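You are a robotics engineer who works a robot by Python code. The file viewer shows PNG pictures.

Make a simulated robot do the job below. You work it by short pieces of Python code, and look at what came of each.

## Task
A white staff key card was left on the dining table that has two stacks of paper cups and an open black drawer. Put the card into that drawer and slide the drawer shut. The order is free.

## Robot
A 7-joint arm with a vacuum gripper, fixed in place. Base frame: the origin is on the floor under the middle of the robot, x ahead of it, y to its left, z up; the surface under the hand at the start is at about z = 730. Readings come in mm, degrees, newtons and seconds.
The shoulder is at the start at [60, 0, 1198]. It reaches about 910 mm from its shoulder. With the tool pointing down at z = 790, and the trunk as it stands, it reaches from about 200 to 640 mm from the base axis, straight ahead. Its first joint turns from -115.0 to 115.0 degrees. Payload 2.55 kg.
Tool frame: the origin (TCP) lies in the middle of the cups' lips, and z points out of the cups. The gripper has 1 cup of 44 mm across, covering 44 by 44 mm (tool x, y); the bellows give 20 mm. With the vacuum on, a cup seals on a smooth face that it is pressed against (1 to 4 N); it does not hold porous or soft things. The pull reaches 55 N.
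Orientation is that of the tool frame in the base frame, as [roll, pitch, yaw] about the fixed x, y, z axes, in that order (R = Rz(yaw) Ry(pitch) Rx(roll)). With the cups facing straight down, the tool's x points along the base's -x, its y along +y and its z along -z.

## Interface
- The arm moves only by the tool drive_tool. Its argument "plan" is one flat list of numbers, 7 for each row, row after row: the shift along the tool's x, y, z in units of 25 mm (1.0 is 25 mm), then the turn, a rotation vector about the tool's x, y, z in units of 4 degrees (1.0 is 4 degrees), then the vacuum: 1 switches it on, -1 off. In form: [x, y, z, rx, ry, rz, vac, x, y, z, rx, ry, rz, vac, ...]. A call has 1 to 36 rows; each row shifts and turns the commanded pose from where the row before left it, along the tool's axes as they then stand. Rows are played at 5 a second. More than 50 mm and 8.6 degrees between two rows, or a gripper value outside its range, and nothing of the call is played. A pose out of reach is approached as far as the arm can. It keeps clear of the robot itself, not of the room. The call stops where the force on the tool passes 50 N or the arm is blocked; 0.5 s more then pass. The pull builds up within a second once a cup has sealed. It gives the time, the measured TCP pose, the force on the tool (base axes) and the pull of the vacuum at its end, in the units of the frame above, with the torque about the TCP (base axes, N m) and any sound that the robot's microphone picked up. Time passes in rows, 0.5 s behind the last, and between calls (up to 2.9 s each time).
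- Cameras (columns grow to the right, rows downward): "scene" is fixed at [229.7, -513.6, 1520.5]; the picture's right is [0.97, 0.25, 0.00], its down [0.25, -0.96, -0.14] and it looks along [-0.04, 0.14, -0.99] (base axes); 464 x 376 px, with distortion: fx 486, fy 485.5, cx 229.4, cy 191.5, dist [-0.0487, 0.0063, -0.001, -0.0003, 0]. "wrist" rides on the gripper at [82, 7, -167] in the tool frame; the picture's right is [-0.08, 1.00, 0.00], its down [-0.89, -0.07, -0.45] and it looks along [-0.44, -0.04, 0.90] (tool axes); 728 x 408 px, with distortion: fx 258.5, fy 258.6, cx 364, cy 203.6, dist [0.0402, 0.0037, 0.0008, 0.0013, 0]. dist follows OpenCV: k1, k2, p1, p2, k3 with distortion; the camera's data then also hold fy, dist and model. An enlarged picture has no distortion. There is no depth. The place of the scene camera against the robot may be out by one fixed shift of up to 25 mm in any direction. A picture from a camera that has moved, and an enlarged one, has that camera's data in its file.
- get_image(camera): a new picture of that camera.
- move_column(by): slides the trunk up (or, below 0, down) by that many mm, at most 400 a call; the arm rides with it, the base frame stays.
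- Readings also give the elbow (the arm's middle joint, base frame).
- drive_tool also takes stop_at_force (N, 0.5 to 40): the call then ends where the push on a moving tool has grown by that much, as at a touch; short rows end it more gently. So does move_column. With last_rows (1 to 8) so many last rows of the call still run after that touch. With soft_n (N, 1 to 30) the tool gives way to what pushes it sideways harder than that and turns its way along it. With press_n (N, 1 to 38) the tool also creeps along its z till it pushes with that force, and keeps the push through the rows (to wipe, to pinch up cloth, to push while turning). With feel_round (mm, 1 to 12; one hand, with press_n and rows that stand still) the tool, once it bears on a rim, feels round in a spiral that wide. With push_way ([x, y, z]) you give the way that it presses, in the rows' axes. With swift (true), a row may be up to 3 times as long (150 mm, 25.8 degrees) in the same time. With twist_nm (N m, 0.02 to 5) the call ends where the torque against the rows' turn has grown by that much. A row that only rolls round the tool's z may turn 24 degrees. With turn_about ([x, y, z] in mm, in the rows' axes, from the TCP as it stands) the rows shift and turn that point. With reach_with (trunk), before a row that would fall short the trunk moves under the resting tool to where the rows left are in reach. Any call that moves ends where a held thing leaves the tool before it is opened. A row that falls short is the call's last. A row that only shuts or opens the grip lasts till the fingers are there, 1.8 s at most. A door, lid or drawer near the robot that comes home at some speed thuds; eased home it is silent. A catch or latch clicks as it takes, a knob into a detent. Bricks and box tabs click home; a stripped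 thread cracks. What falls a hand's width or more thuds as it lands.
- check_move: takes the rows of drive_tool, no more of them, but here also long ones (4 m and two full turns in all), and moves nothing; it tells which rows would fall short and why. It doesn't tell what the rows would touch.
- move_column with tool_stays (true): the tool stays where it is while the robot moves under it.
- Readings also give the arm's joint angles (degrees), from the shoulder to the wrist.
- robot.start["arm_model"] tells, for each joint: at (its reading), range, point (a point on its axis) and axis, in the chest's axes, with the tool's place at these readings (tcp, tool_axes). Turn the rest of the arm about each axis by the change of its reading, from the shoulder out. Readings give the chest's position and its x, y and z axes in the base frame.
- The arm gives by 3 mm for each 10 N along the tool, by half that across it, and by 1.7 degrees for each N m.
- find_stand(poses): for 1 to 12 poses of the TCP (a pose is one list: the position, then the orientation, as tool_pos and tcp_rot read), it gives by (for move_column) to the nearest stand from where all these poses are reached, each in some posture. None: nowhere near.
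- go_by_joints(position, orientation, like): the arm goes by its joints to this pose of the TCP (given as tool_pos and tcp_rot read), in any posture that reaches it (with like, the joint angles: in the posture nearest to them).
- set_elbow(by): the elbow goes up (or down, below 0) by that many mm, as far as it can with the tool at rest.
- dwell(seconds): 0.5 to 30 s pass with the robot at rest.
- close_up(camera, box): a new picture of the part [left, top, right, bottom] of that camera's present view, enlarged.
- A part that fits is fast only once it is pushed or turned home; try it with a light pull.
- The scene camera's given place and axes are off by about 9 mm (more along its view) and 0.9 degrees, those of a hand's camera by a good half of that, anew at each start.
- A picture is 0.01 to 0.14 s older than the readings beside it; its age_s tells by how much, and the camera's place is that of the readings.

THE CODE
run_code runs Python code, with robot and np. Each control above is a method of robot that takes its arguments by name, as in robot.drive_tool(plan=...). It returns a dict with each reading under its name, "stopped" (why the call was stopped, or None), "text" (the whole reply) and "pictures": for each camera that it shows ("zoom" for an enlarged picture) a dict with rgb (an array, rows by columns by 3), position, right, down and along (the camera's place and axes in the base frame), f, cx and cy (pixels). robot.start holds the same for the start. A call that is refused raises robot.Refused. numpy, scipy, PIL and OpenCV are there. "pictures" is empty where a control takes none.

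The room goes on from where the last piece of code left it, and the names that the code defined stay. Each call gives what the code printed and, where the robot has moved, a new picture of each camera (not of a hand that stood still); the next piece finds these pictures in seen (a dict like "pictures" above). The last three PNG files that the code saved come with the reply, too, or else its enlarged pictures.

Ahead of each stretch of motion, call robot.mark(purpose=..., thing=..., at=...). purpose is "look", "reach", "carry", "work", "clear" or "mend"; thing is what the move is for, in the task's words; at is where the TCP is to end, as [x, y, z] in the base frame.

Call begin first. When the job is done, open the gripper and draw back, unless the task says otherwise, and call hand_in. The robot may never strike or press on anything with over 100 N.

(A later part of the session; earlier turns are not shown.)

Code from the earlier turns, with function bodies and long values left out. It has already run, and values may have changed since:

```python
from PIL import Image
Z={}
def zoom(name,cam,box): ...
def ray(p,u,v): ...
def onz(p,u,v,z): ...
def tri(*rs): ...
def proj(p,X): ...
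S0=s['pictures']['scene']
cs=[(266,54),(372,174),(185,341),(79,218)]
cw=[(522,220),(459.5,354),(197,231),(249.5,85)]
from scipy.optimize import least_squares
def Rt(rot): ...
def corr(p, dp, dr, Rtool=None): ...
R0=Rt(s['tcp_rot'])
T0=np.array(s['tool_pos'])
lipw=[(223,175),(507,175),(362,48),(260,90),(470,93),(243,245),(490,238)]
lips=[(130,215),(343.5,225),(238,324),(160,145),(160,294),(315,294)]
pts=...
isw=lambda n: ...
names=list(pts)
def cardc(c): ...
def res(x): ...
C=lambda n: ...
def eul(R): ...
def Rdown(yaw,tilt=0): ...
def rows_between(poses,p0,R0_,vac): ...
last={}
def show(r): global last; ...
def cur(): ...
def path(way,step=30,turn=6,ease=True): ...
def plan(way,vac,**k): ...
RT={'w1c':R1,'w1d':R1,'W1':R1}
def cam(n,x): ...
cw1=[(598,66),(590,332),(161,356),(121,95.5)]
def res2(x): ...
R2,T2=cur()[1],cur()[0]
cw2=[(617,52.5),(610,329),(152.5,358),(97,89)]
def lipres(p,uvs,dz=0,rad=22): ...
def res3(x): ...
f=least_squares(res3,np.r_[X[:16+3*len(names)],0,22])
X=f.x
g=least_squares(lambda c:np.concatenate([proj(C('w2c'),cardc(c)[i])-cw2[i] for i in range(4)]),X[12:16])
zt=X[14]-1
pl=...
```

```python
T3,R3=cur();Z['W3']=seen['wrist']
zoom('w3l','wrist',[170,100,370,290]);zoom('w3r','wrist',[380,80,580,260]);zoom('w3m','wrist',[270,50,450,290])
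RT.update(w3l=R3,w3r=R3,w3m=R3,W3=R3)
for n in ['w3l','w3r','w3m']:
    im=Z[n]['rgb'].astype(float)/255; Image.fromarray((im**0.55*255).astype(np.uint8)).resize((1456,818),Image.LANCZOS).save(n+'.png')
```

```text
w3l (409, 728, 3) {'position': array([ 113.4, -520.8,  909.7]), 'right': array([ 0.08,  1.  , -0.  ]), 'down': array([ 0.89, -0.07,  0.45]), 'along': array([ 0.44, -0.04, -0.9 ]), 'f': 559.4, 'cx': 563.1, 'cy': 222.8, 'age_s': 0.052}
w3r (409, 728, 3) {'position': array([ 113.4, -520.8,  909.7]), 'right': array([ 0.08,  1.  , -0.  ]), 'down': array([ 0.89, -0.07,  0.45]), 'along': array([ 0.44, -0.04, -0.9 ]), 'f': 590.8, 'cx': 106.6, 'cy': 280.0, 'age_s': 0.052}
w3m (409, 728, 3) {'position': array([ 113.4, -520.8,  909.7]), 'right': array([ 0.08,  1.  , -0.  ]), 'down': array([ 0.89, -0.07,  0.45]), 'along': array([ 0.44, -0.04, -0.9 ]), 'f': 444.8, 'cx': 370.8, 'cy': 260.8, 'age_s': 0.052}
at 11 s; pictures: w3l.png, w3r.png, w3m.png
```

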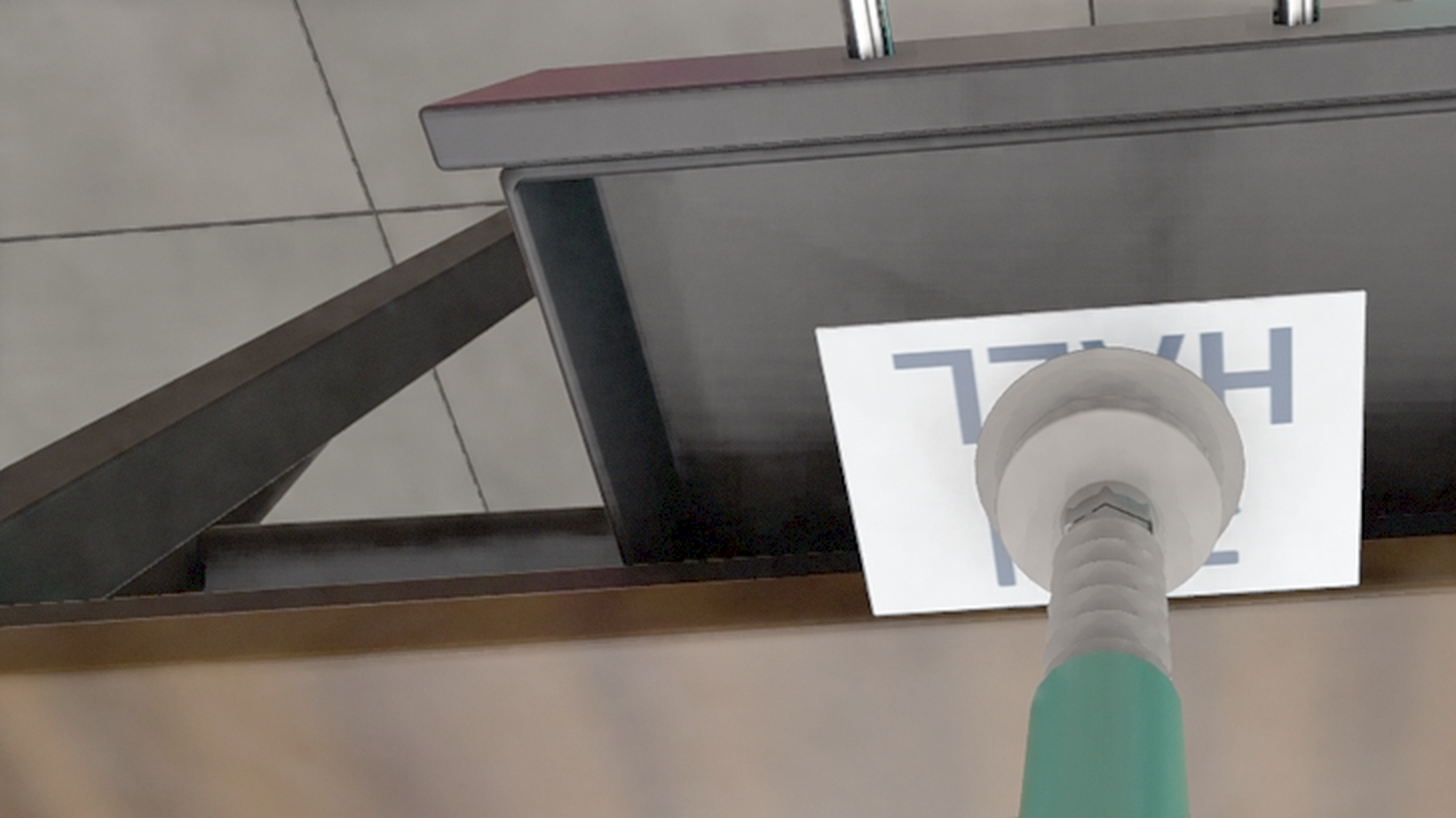

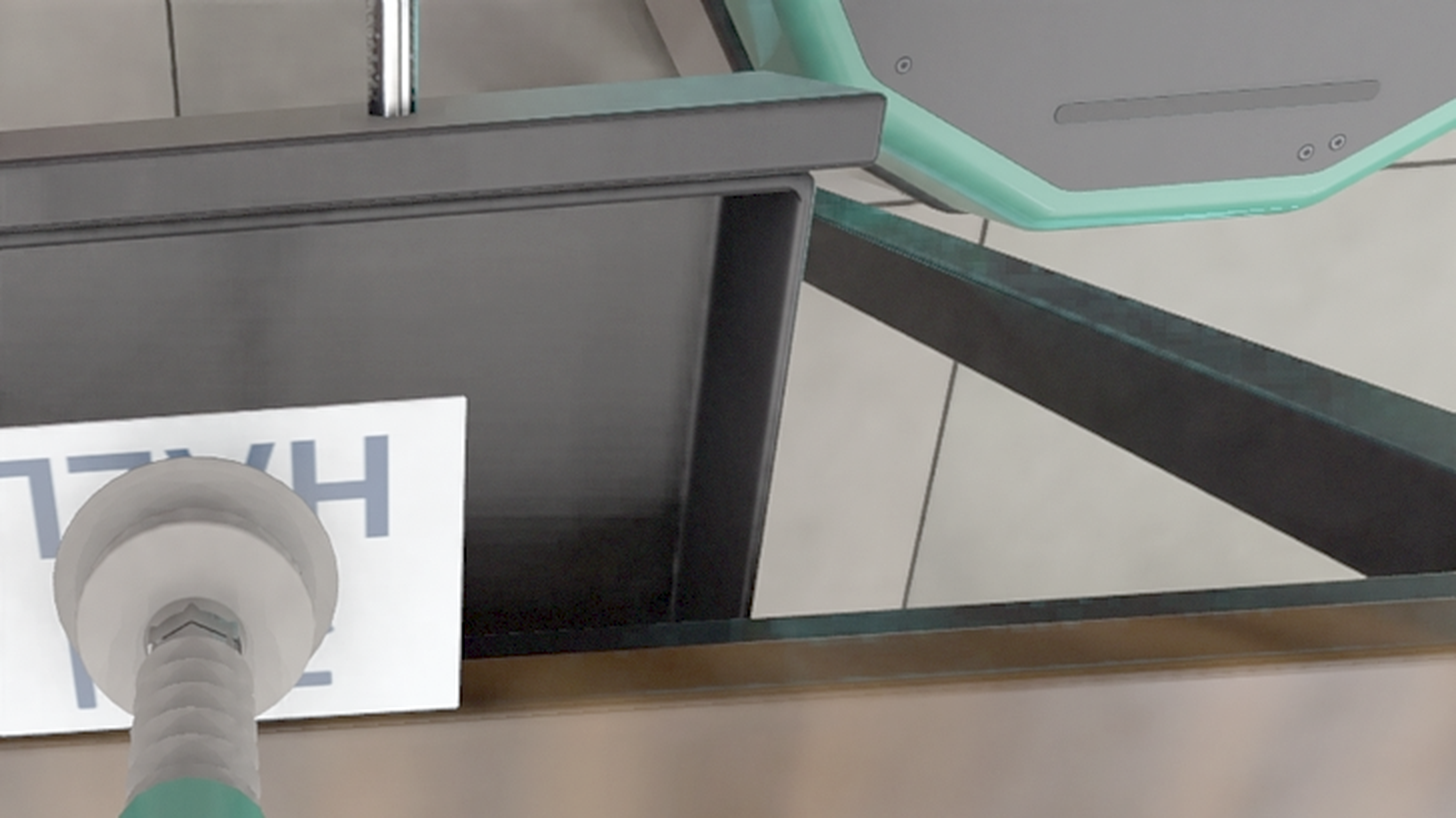

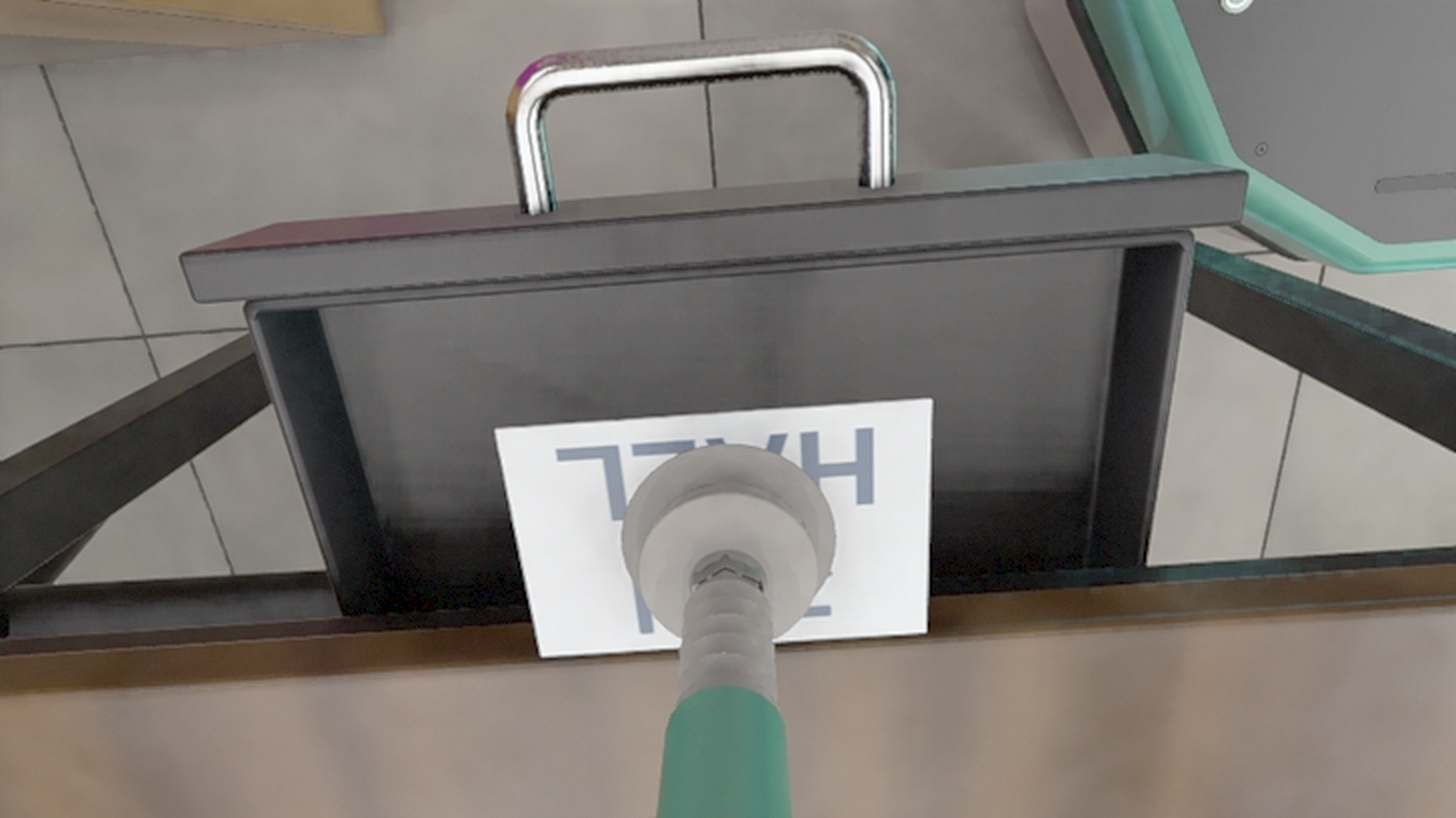

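```python
pts['fr_out'].append(('w3l',209.5,53.5));pts['fr_in'].append(('w3l',219,84));pts['wallR'].append(('w3l',250,84))
pts['fl_out'].append(('w3r',443,47));pts['fl_in'].append(('w3r',439,82));pts['wallL'].append(('w3r',407,86))
f=least_squares(res3,X);X=f.x
print(f.cost,X[:12],'card',X[12:16],X[-2:])
for j,n in enumerate(names): print(n,X[16+3*j:19+3*j])
def onx(p,u,v,x):
    o,d=ray(p,u,v); return o+d*(x-o[0])/d[0]
def ony(p,u,v,y):
    o,d=ray(p,u,v); return o+d*(y-o[1])/d[1]
print('edge top',onz(C('w3r'),300,351,730.5),onz(C('w3l'),300,324,730.5))
print('edge bottom',onx(C('w3r'),300,326,230.5),onx(C('w3l'),300,294,230.5))
for x in (230.5,240,250,260): print('rail bottom',onx(C('w3r'),375,309,x))
print('front bottom',onx(C('w3r'),382,35,X[16]),ony(C('w3r'),382,35,X[17]),ony(C('w3l'),270,35,X[23]))
print('inner wall',onz(C('w3m'),364,139,675))
print('floor side',ony(C('w3r'),357,100,-411),ony(C('w3l'),298,90,-648))
print('card',[onz(C('w3m'),u,v,T3[2]-1) for u,v in [(247.5,214.5),(466.5,199),(464,316.5),(270,328.5)]])
print('handle',onz(C('w3m'),350,17,660),onz(C('w3m'),448,80,660),onz(C('w3m'),254,60,660))
zoom('s3','scene',[190,235,250,300]);Z['S3']=seen['scene']
Image.fromarray(S0['rgb'][20:130,290:420]).resize((910,770),Image.LANCZOS).save('s0g.png')
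```

```text
20.433943538983034 [ 5.32  1.58  2.03 -0.4   0.03 -0.6   8.91 -3.13 -1.74  0.46 -0.17  0.38] card [ 351.01 -489.82  731.33   55.58] [-2.81 22.29]
fl_out [ 136.03 -400.69  683.98]
fl_in [ 147.72 -400.31  684.33]
fr_out [ 135.6  -659.12  682.81]
fr_in [ 147.57 -658.48  683.38]
floorR [ 154.14 -648.25  639.78]
wallR [ 150.45 -652.61  672.22]
wallL [ 151.22 -407.4   675.59]
tcorner [ 231.57 -172.73  730.27]
light [  85.5  -200.29  266.81]
edge top [ 229.27 -458.48  730.5 ] [ 231.98 -630.12  730.5 ]
edge bottom [ 230.5  -452.9   711.83] [ 230.5  -637.99  711.  ]
rail bottom [ 230.5  -420.64  702.76]
rail bottom [ 240.   -412.99  686.86]
rail bottom [ 250.   -404.94  670.12]
rail bottom [ 260.   -396.88  653.38]
front bottom [ 136.03 -399.37  628.24] [ 135.72 -400.69  631.34] [ 135.97 -659.12  631.37]
inner wall [ 153.43 -525.35  675.  ]
floor side [ 161.27 -411.    637.87] [ 160.25 -648.    642.32]
card [array([ 166.05, -571.7 ,  742.4 ]), array([ 166.08, -485.72,  742.4 ]), array([ 220.57, -485.63,  742.4 ]), array([ 220.43, -572.31,  742.4 ])]
handle [  97.44 -527.86  660.  ] [ 129.66 -479.99  660.  ] [ 112.94 -578.24  660.  ]
s3 (380, 464, 3) {'position': array([ 229.7, -513.6, 1520.5]), 'right': array([0.97, 0.25, 0.  ]), 'down': array([ 0.25, -0.96, -0.14]), 'along': array([-0.04,  0.14, -0.99]), 'f': 2825.7, 'cx': 286.8, 'cy': -253.4, 'age_s': 0.046}
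at 11 s; pictures: s3.png, s0g.png
```

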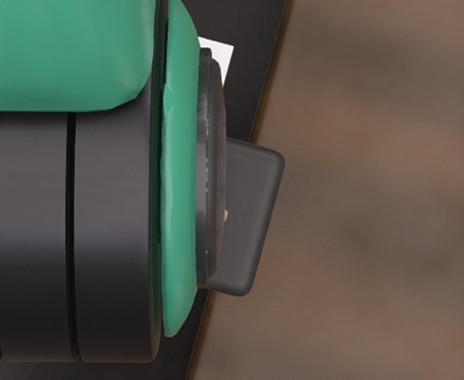

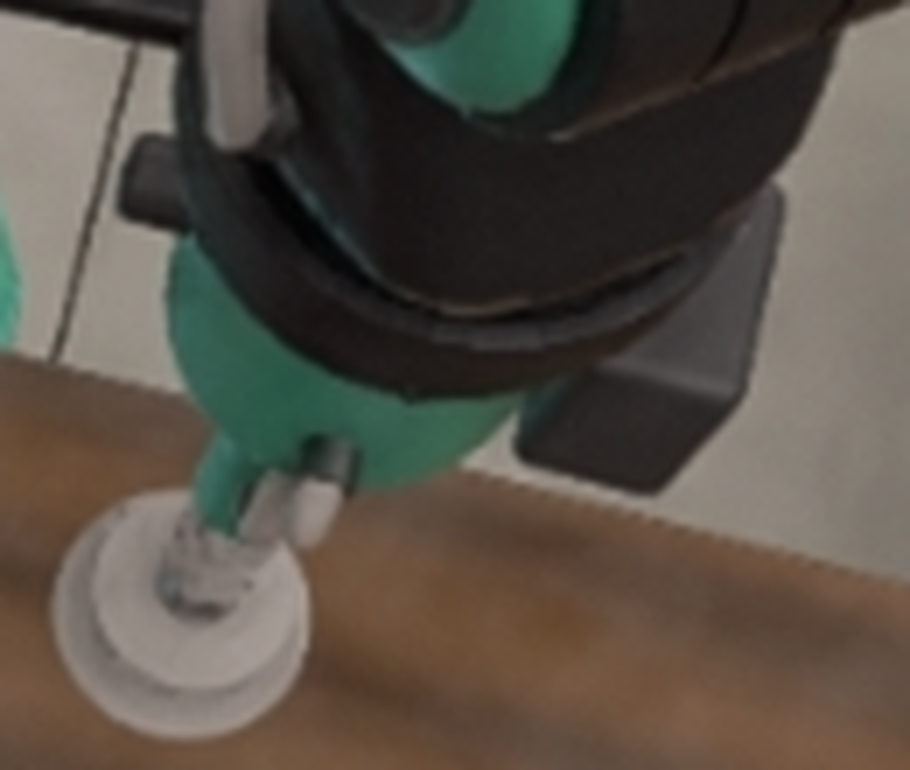

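```python
def toolray(p,u,v,T,R):
    o,d=ray(p,u,v); return R.T@(o-T),R.T@d
a=lambda u,v:(290+(u+.5)/7-.5,20+(v+.5)/7-.5)
top=tri(toolray(C('S0'),*a(745,397),T0,R0),toolray(C('s3'),249,297,T3,R3))
print('box top corner',top,tri(toolray(C('S0'),*a(787,190),T0,R0),toolray(C('s3'),287,154,T3,R3)))
o,d=toolray(C('S0'),*a(657,495),T0,R0); print('box bottom',o+d*(top[0][1]-o[1])/d[1])
```

```text
box top corner (array([ -46.28,  -14.82, -167.95]), [0.5, 0.5]) (array([ -46.53,   16.01, -164.34]), [0.1, 0.1])
box bottom [ -45.63  -14.82 -133.55]
at 11 s; pictures: none, as the robot has not moved
```

```python
robot.mark(purpose='carry',thing='white staff key card',at=[192.5,-528,637])
Rp=Rdown(179.7)
show(robot.drive_tool(plan=plan([([192.5,-528,654],Rp)],1,step=20)))
if last['stopped'] is None and last['pull']>5:
    poses=[([192.5,-528,z],Rp) for z in np.arange(650,620,-4.0)]
    show(robot.drive_tool(plan=rows_between(poses,*cur(),1),stop_at_force=3))
```

```text
t: 12.4
tool_pos: [194.0, -530.3, 652.6]
tcp_rot: [-179.6, 0.3, 180.0]
contact_force: [-0.6, 0.0, -0.2]
torque: [-0.01, 0.02, -0.01]
pull: 15.0
joint angles: [76.0, 66.2, 21.7, 48.9, 0.4, 42.8, -76.3]
elbow: [132.6, -291.5, 1130.5]
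joints allow a turn about the tool's z of: [240.0, -90.0]
trunk travel left (down, up): [-650.0, 340.0]
chest position: [-1.1, -0.6, 1098.8]
chest axes: [[1.0, 0.0, 0.0005], [0.0, 1.0, 0.0002], [-0.0005, -0.0002, 1.0]]
t: 14.0
tool_pos: [192.2, -527.7, 640.1]
tcp_rot: [179.7, 0.2, 179.6]
contact_force: [0.3, 0.2, 0.8]
torque: [-0.01, 0.03, 0.01]
pull: 14.5
joint angles: [76.1, 68.5, 21.2, 47.4, 0.4, 43.2, -75.9]
elbow: [135.3, -291.6, 1121.5]
joints allow a turn about the tool's z of: [240.0, -90.0]
trunk travel left (down, up): [-650.0, 340.0]
chest position: [-1.1, -0.5, 1098.8]
chest axes: [[1.0, 0.0, 0.0005], [0.0, 1.0, 0.0002], [-0.0005, -0.0002, 1.0]]
stopped in row 6: the force on the tool changed by as much as was asked; the commanded pose now lies on the row's line, as far along as the tool got
at 14 s; pictures: scene, wrist
```

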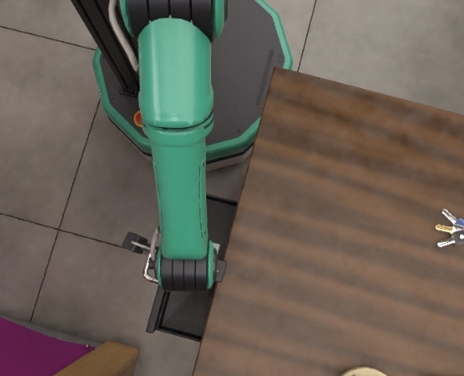

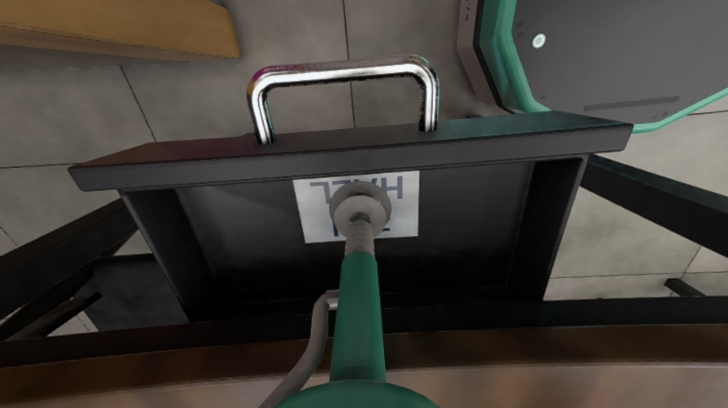

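```python
T4,R4=cur();Z['W4']=seen['wrist']
zoom('w4l','wrist',[0,130,300,400]);zoom('w4r','wrist',[430,90,728,380])
RT.update(w4l=R4,w4r=R4,W4=R4)
for n in ['w4l','w4r','W4']:
    im=Z[n]['rgb'].astype(float)/255; Image.fromarray((im**0.5*255).astype(np.uint8)).resize((1456,818),Image.LANCZOS).save(n+'.png')
```

```text
w4l (409, 728, 3) {'position': array([ 110.6, -522.4,  807. ]), 'right': array([0.09, 1.  , 0.01]), 'down': array([ 0.89, -0.08,  0.45]), 'along': array([ 0.45, -0.03, -0.89]), 'f': 399.4, 'cx': 552.1, 'cy': 113.1, 'age_s': 0.034}
w4r (409, 728, 3) {'position': array([ 110.6, -522.4,  807. ]), 'right': array([0.09, 1.  , 0.01]), 'down': array([ 0.89, -0.08,  0.45]), 'along': array([ 0.45, -0.03, -0.89]), 'f': 371.1, 'cx': 214.9, 'cy': 161.3, 'age_s': 0.034}
at 14 s; pictures: w4l.png, w4r.png, W4.png
```

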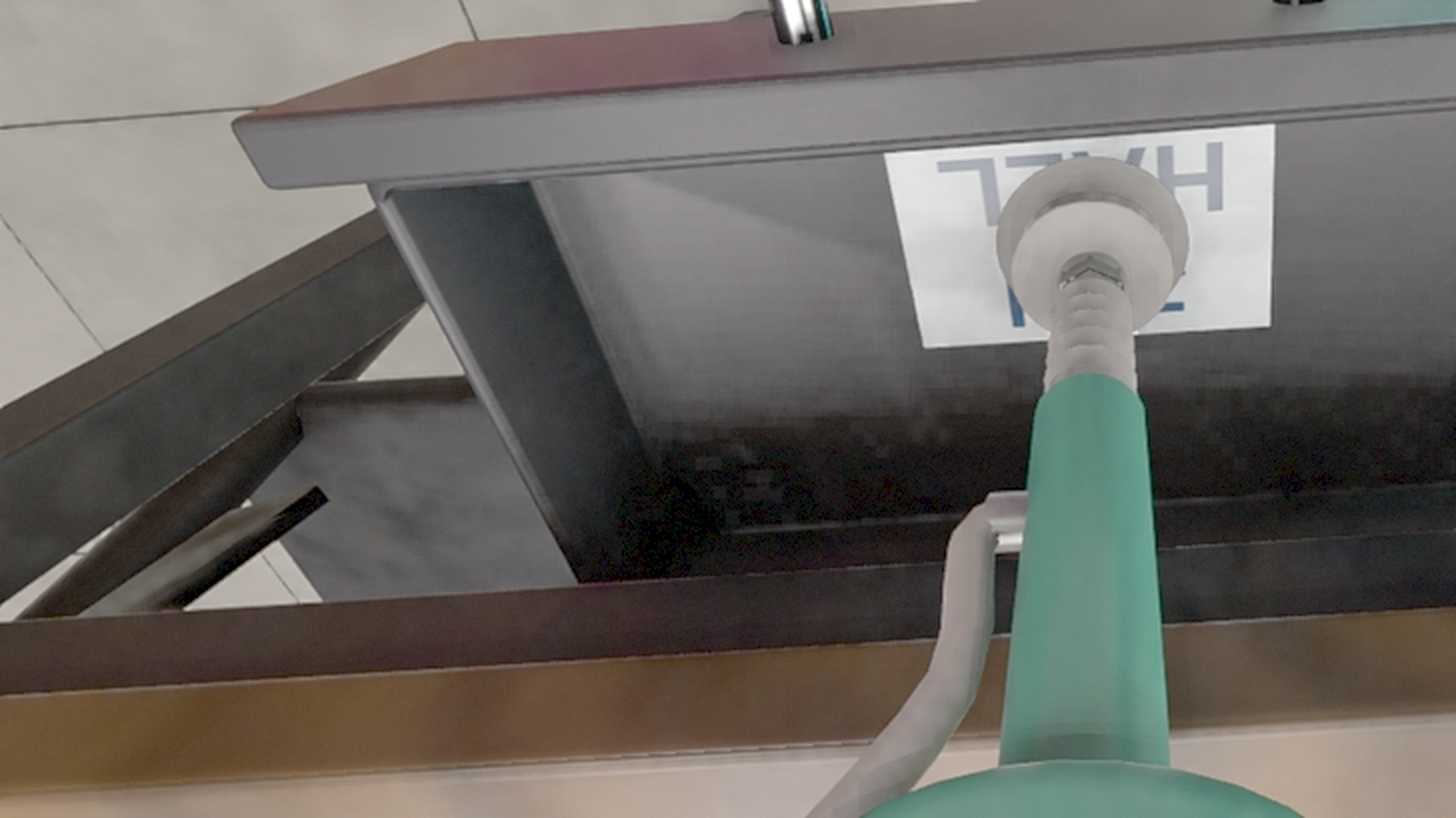

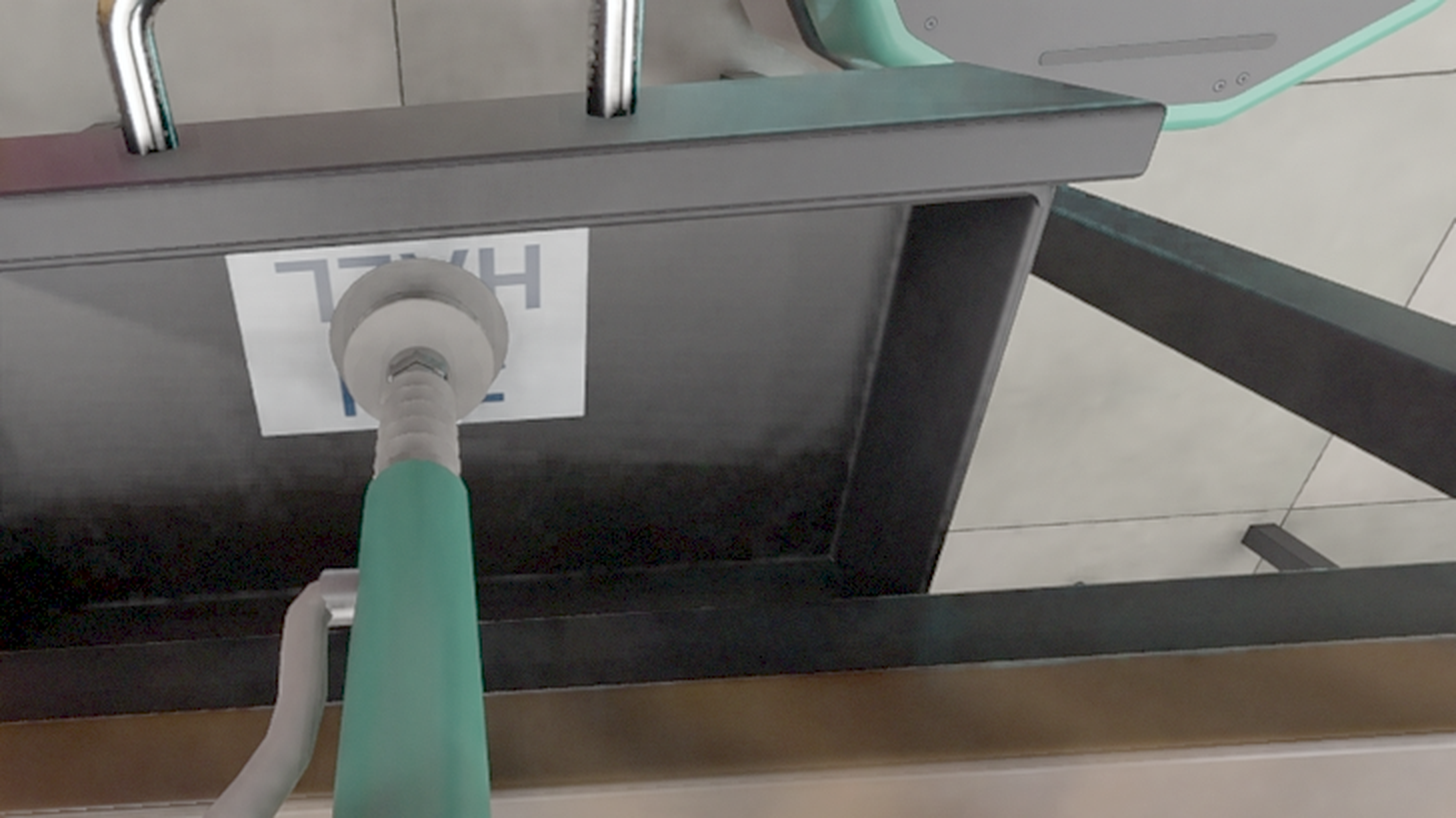

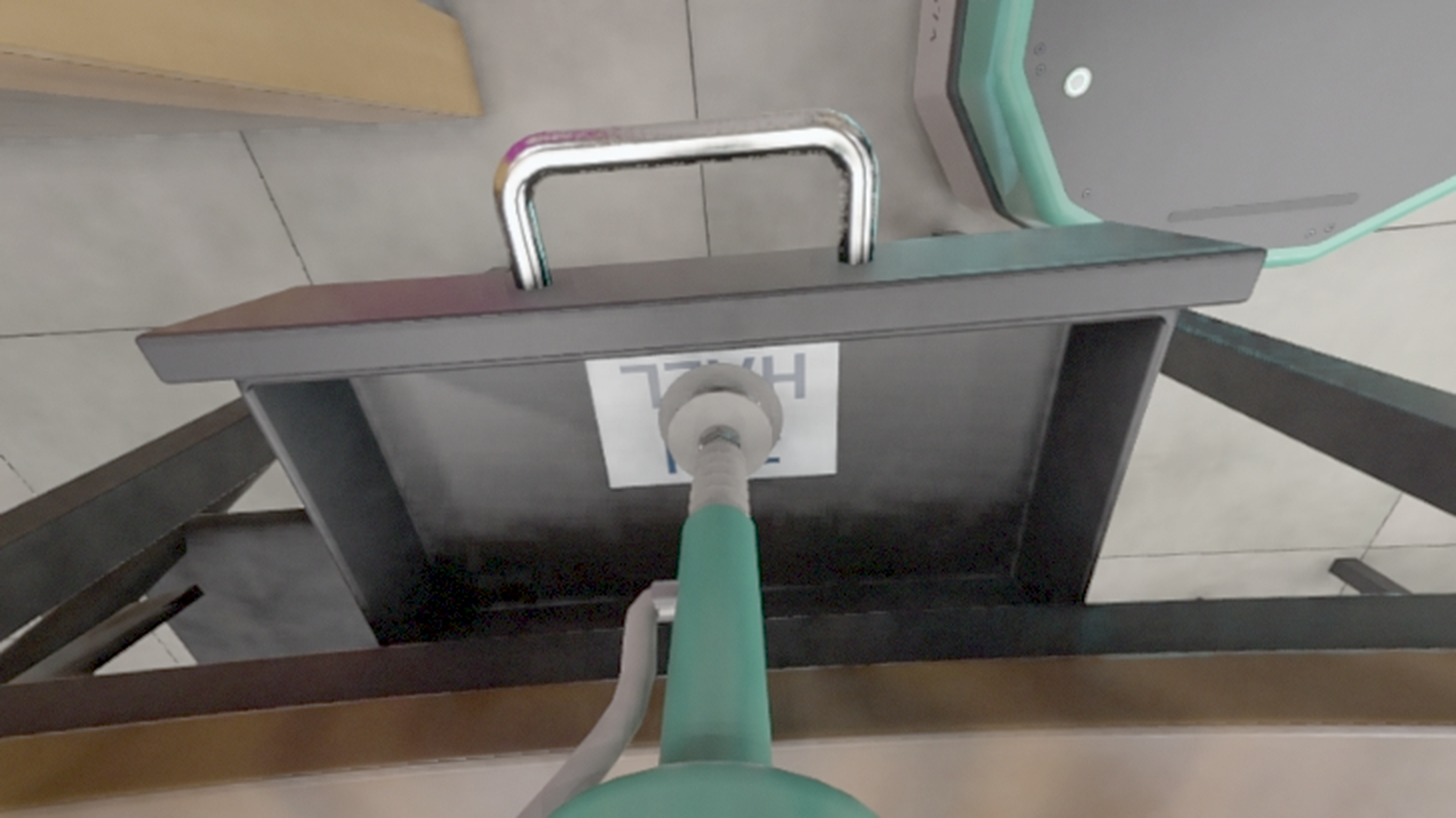

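```python
def plane(p,a,b):
    o,d1=ray(p,*a);_,d2=ray(p,*b);n=np.cross(d1,d2);n/=np.linalg.norm(n);return n,n@o
def line_at(pl1,pl2,y):
    return np.linalg.solve(np.array([pl1[0],pl2[0],[0,1,0]]),[pl1[1],pl2[1],y])
for nm,a3,a4 in [('rail bottom',[(375,309),(680,288)],[(465,297),(727,281)]),('top underside',[(240,329),(727,298.5)],[(245,346),(727,317)]),('top edge',[(240,354.5),(727,328)],[(245,396),(727,368)])]:
    p3=plane(C('w3r'),*a3);p4=plane(C('w4r'),*a4)
    print(nm,line_at(p3,p4,-450),line_at(p3,p4,-400))
print('front top L',tri(ray(C('w3r'),443,47),ray(C('w4r'),583,52)),'bottom L',tri(ray(C('w3r'),382,35),ray(C('w4r'),479,31)))
print('front top R',tri(ray(C('w3l'),209.5,53.5),ray(C('w4l'),115.5,60)),'bottom R',tri(ray(C('w3l'),270,35),ray(C('w4l'),229,21)))
print('handle root L',tri(ray(C('w3r'),196,57),ray(C('w4r'),305,58)))
print('back floor corner',onz(C('w4r'),416,278,639))
print('bench foot',tri(ray(C('W3'),258,59),ray(C('W4'),241,58)))
for tilt in (30,40,45,50,55):
  for y in (-437,):
    way=[([192,-528,715],Rdown(180)),([100,y,715],Rdown(180,tilt*.7)),([95,y,640],Rdown(180,tilt)),([170,y,640],Rdown(180,tilt)),([250,y,640],Rdown(180,tilt)),([150,y,700],Rdown(180,tilt))]
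    print(tilt,y,robot.check_move(plan=rows_between(way,*cur(),-1))['text'])
```

```text
rail bottom [ 240.39 -450.    686.49] [ 239.65 -400.    687.34]
top underside [ 230.21 -450.    711.75] [ 230.27 -400.    711.82]
top edge [ 229.39 -450.    730.6 ] [ 230.21 -400.    730.16]
front top L (array([ 136.75, -399.66,  680.91]), [0.3, 0.3]) bottom L (array([ 136.66, -399.39,  627.84]), [0.6, 0.6])
front top R (array([ 135.59, -656.99,  685.42]), [0.1, 0.1]) bottom R (array([ 135.48, -656.55,  636.45]), [0.0, 0.0])
handle root L (array([ 136.39, -485.32,  657.33]), [0.7, 0.7])
back floor corner [ 276.14 -410.72  639.  ]
bench foot (array([  49.42, -826.3 ,   21.7 ]), [1.0, 1.0])
30 -437 every row is in reach
40 -437 every row is in reach
45 -437 every row is in reach
50 -437 would fall short: row 3, 4, 6 (row 3: joint 6 at its end (1 is at the shoulder); short by 26.0 mm and 5.0 degrees; another posture of the arm reaches the last pose; with reach_with the robot looks for a place from which the rows are in reach)
55 -437 would fall short: row 3, 4, 5, 6 (row 3: joint 6 at its end (1 is at the shoulder); short by 46.0 mm and 10.0 degrees; another posture of the arm reaches the last pose; with reach_with the robot looks for a place from which the rows are in reach)
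at 14 s; pictures: scene, wrist
```

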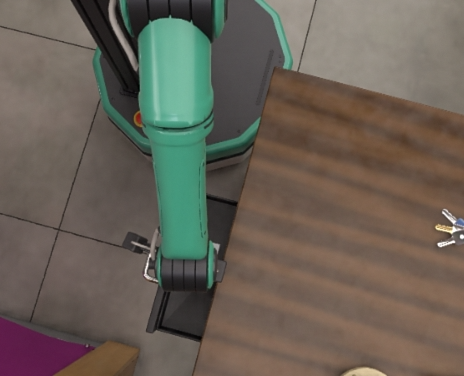

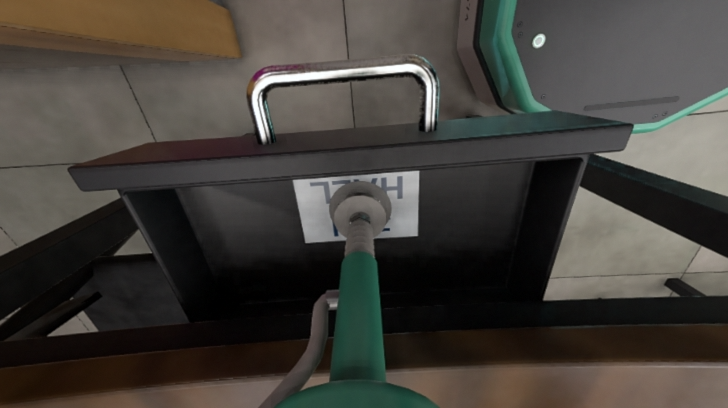

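```python
robot.mark(purpose='clear',thing='white staff key card',at=[190,-526,695])
show(robot.drive_tool(plan=[0,0,0,0,0,0,-1]*2))
if last['pull']<1.5:
    Rc=Rdown(180,35)
    way=[([191,-527,690],Rdown(179.8)),([168,-506,716],Rdown(180,10)),([118,-462,714],Rdown(180,27)),([98,-443,680],Rdown(180,34)),([105,-440,641],Rc)]
    pl=plan(way,-1,step=24,turn=5.5)
    chk=robot.check_move(plan=pl)['text'];print(len(pl)//7,chk)
    if chk.startswith('every'):
        robot.mark(purpose='reach',thing='open black drawer',at=[105,-440,641])
        show(robot.drive_tool(plan=pl))
```

```text
t: 15.3
tool_pos: [191.7, -527.7, 639.8]
tcp_rot: [179.6, 0.2, 179.6]
contact_force: [-0.4, -0.2, 0.3]
mean force: [0.03, 0.01, 0.89]
torque: [0.02, 0.01, -0.01]
pull: 0.1
joint angles: [76.2, 68.0, 21.5, 47.9, 0.4, 42.8, -76.0]
elbow: [131.2, -294.2, 1126.0]
joints allow a turn about the tool's z of: [240.0, -90.0]
trunk travel left (down, up): [-650.0, 340.0]
chest position: [0.6, -1.8, 1097.6]
chest axes: [[1.0, 0.0, 0.0002], [0.0, 1.0, 0.0012], [-0.0002, -0.0012, 1.0]]
13 every row is in reach
t: 18.4
tool_pos: [103.9, -437.7, 642.0]
tcp_rot: [179.9, 34.6, -179.9]
contact_force: [0.0, 0.4, -0.3]
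torque: [0.05, 0.0, -0.01]
pull: 0.1
joint angles: [104.2, 55.7, 39.2, 59.5, 48.7, 47.0, -145.0]
elbow: [-11.3, -274.1, 1138.6]
joints allow a turn about the tool's z of: [320.0, -30.0]
trunk travel left (down, up): [-650.0, 340.0]
chest position: [-1.5, 0.1, 1098.5]
chest axes: [[1.0, 0.0, 0.0011], [0.0, 1.0, 0.001], [-0.0011, -0.001, 1.0]]
at 18 s; pictures: scene, wrist
```

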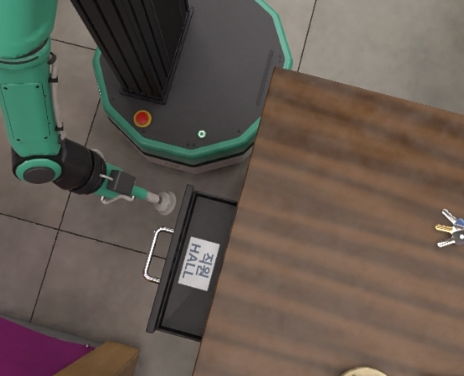

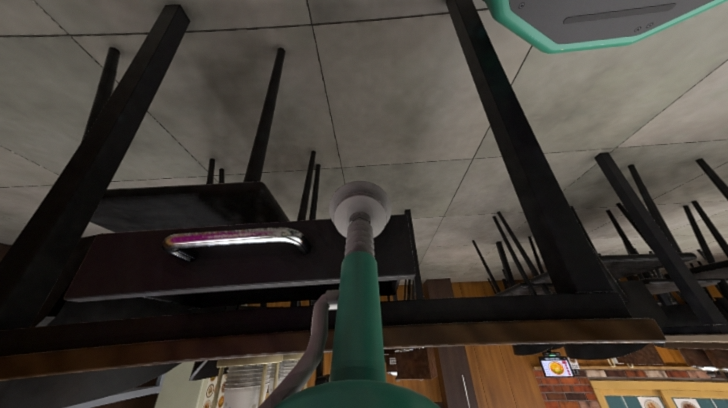

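```python
robot.mark(purpose='work',thing='open black drawer',at=[226,-439,641])
poses=[([x,-439,641],Rc) for x in np.arange(109,245,5.0)]
pl=rows_between(poses,*cur(),-1)
chk=robot.check_move(plan=pl)['text'];print(len(pl)//7,chk)
if chk.startswith('every'): show(robot.drive_tool(plan=pl,stop_at_force=12))
```

```text
28 every row is in reach
t: 24.6
tool_pos: [234.8, -439.0, 639.8]
tcp_rot: [179.8, 35.2, -179.9]
contact_force: [-5.0, -0.2, 0.3]
torque: [0.02, -0.07, 0.0]
pull: 0.2
joint angles: [87.7, 54.1, 42.4, 59.3, 61.1, 41.1, -141.3]
elbow: [70.3, -277.7, 1137.8]
joints allow a turn about the tool's z of: [320.0, -40.0]
trunk travel left (down, up): [-650.0, 340.0]
chest position: [-1.1, 0.2, 1098.5]
chest axes: [[1.0, 0.0005, 0.0009], [-0.0005, 1.0, 0.0009], [-0.0009, -0.0009, 1.0]]
heard: thud
stopped in row 28: the force on the tool changed by as much as was asked; the commanded pose now lies on the row's line, as far along as the tool got
at 25 s; pictures: scene, wrist
```

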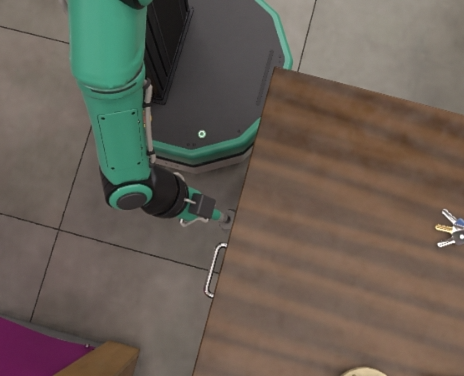

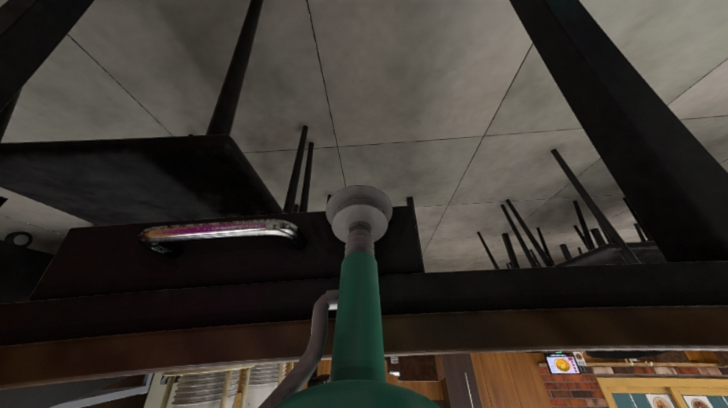

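```python
T5,R5=cur();Z['W5']=seen['wrist']
zoom('w5r','wrist',[310,170,490,330]);zoom('w5l','wrist',[0,190,330,380]);zoom('s5','scene',[180,190,270,320])
RT.update(w5l=R5,w5r=R5,W5=R5)
for n in ['w5l','w5r']:
    im=Z[n]['rgb'].astype(float)/255; Image.fromarray((im**0.45*255).astype(np.uint8)).resize((1456,818),Image.LANCZOS).save(n+'.png')
Image.fromarray(Z['s5']['rgb']).resize((928,760),Image.LANCZOS).save('s5.png')
```

```text
w5r (409, 728, 3) {'position': array([  73.3, -434.8,  727.8]), 'right': array([0.06, 1.  , 0.05]), 'down': array([ 0.47, -0.07,  0.88]), 'along': array([ 0.88, -0.03, -0.48]), 'f': 666.8, 'cx': 272.8, 'cy': 86.4, 'age_s': 0.04}
w5l (409, 728, 3) {'position': array([  73.3, -434.8,  727.8]), 'right': array([0.06, 1.  , 0.05]), 'down': array([ 0.47, -0.07,  0.88]), 'along': array([ 0.88, -0.03, -0.48]), 'f': 566.9, 'cx': 772.0, 'cy': 29.6, 'age_s': 0.04}
s5 (380, 464, 3) {'position': array([ 229.7, -513.6, 1520.5]), 'right': array([0.97, 0.25, 0.  ]), 'down': array([ 0.25, -0.96, -0.14]), 'along': array([-0.04,  0.14, -0.99]), 'f': 1413.8, 'cx': 244.7, 'cy': 4.3, 'age_s': 0.033}
at 25 s; pictures: w5l.png, w5r.png, s5.png
```

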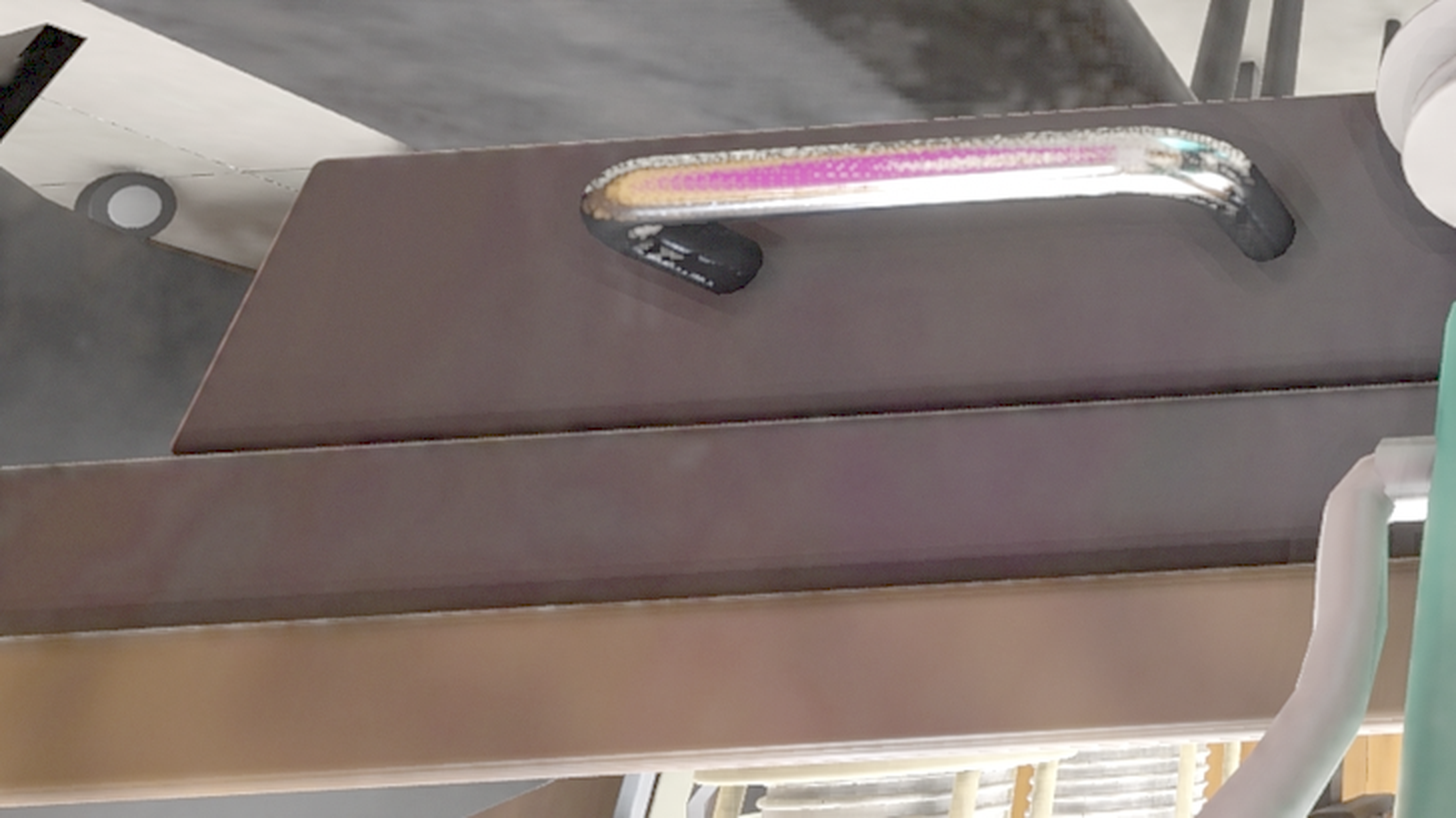

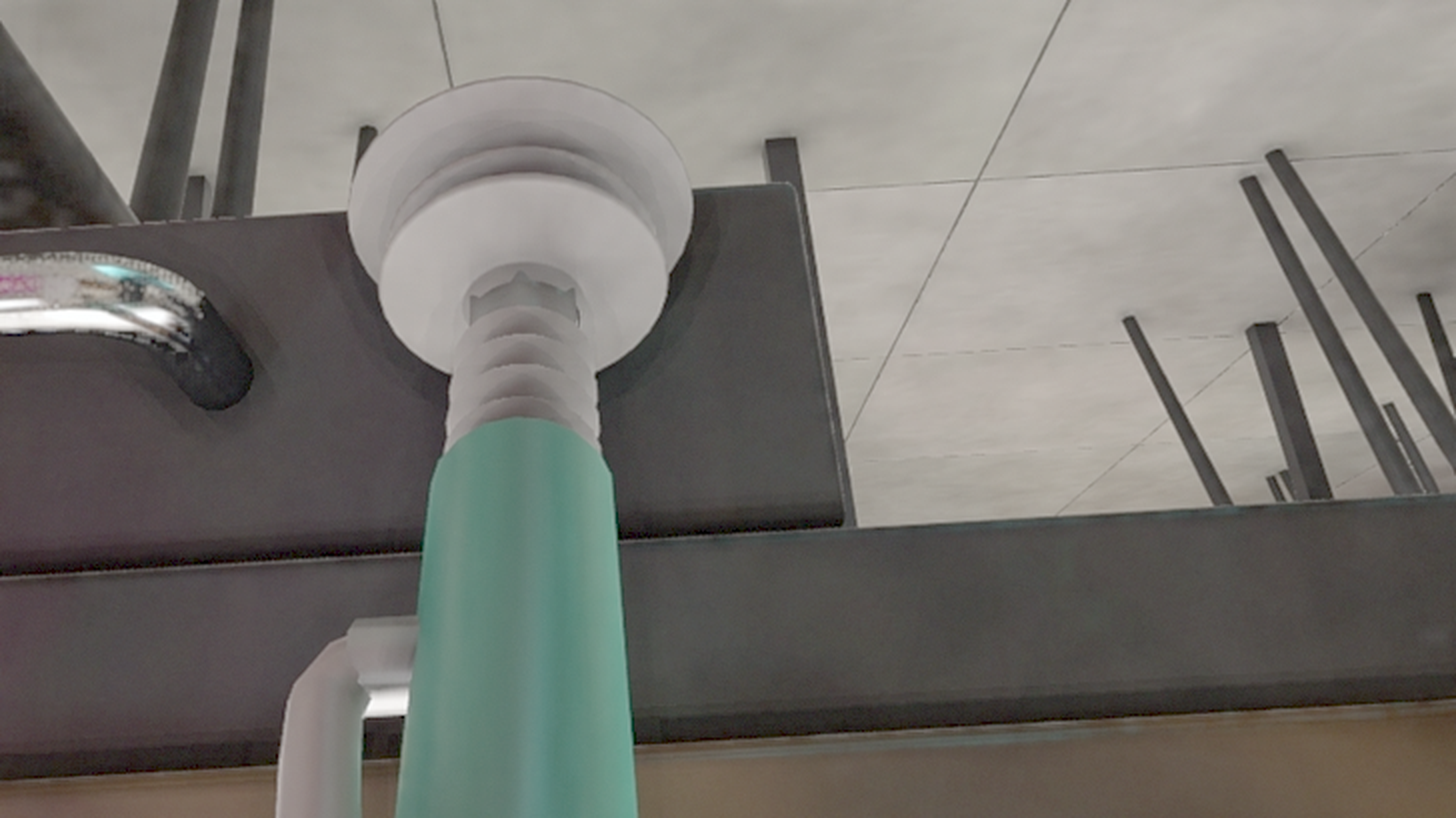

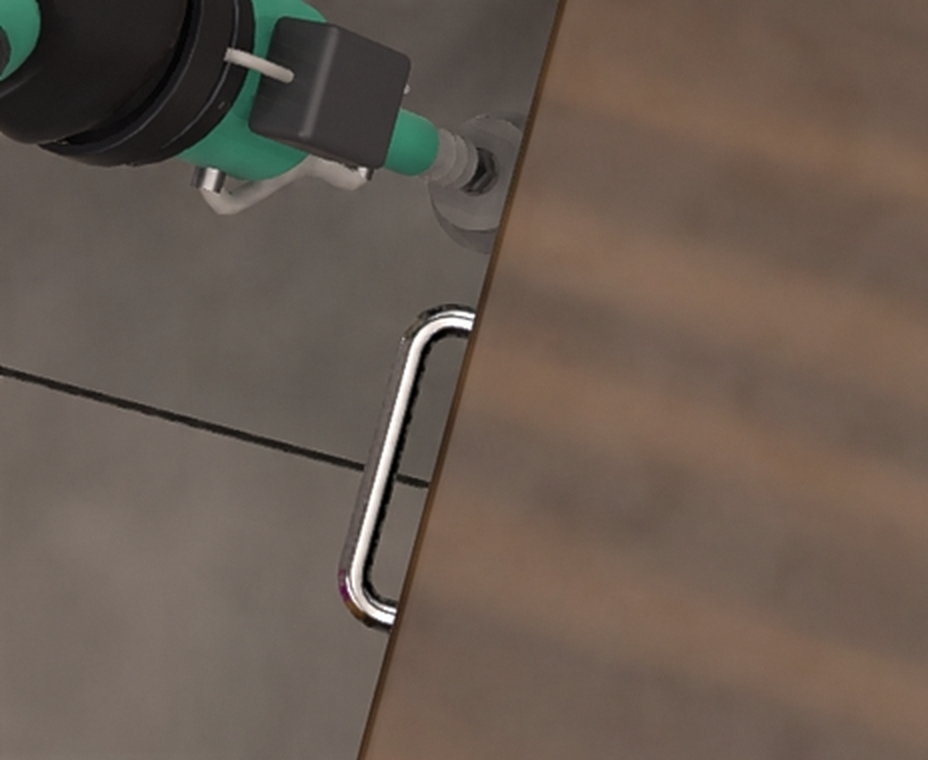

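```python
print('handle before',onz(C('sh'),148,184,657),'now',onz(C('s5'),182,233.5,657))
print('front bottom R',onz(C('w5l'),159,80,631.5))
robot.mark(purpose='clear',thing='open black drawer',at=[140,-439,740])
pl=plan([([200,-439,655],Rc),([140,-439,740],Rdown(180,25))],-1,step=25)
chk=robot.check_move(plan=pl)['text'];print(len(pl)//7,chk)
if chk.startswith('every'): show(robot.drive_tool(plan=pl))
zoom('s6','scene',[180,190,270,320])
```

```text
handle before [  97.8  -534.08  657.  ] now [ 208.51 -534.    657.  ]
front bottom R [ 246.15 -656.8   631.5 ]
8 every row is in reach
t: 27.3
tool_pos: [141.4, -440.4, 740.1]
tcp_rot: [-179.6, 25.1, 179.8]
contact_force: [-0.4, -0.2, -0.9]
torque: [-0.01, 0.0, 0.0]
pull: 0.0
joint angles: [94.4, 32.9, 40.3, 76.1, 41.3, 39.9, -128.4]
elbow: [41.6, -245.2, 1239.6]
joints allow a turn about the tool's z of: [300.0, -50.0]
trunk travel left (down, up): [-650.0, 340.0]
chest position: [-1.1, 0.3, 1098.5]
chest axes: [[1.0, 0.0, 0.0008], [0.0, 1.0, 0.0008], [-0.0008, -0.0008, 1.0]]
s6 (380, 464, 3) {'position': array([ 229.7, -513.6, 1520.5]), 'right': array([0.97, 0.25, 0.  ]), 'down': array([ 0.25, -0.96, -0.14]), 'along': array([-0.04,  0.14, -0.99]), 'f': 1413.8, 'cx': 244.7, 'cy': 4.3, 'age_s': 0.042}
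at 27 s; pictures: scene, wrist, s6.png
```

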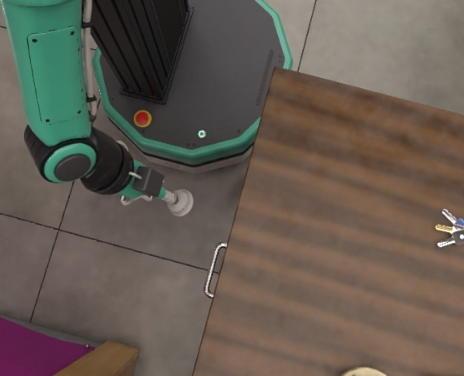

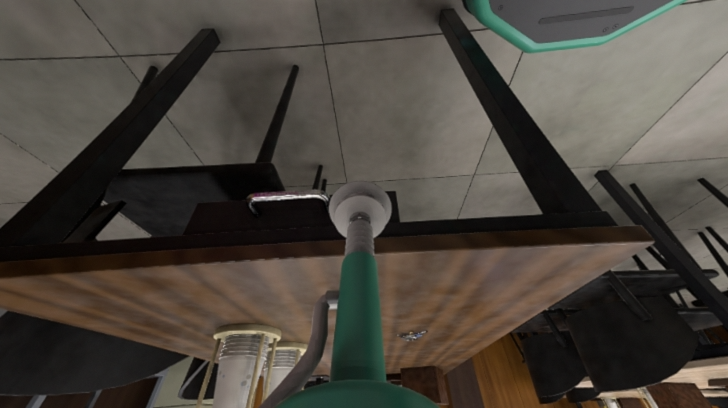

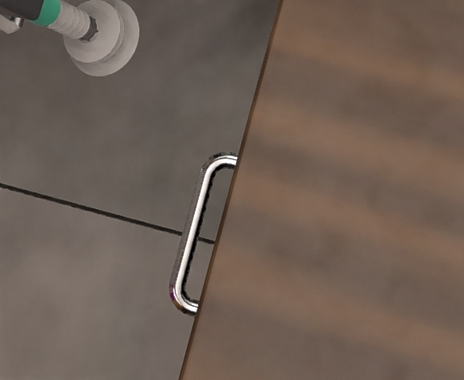

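Request:
hand_in()

```text
Handed in.
```

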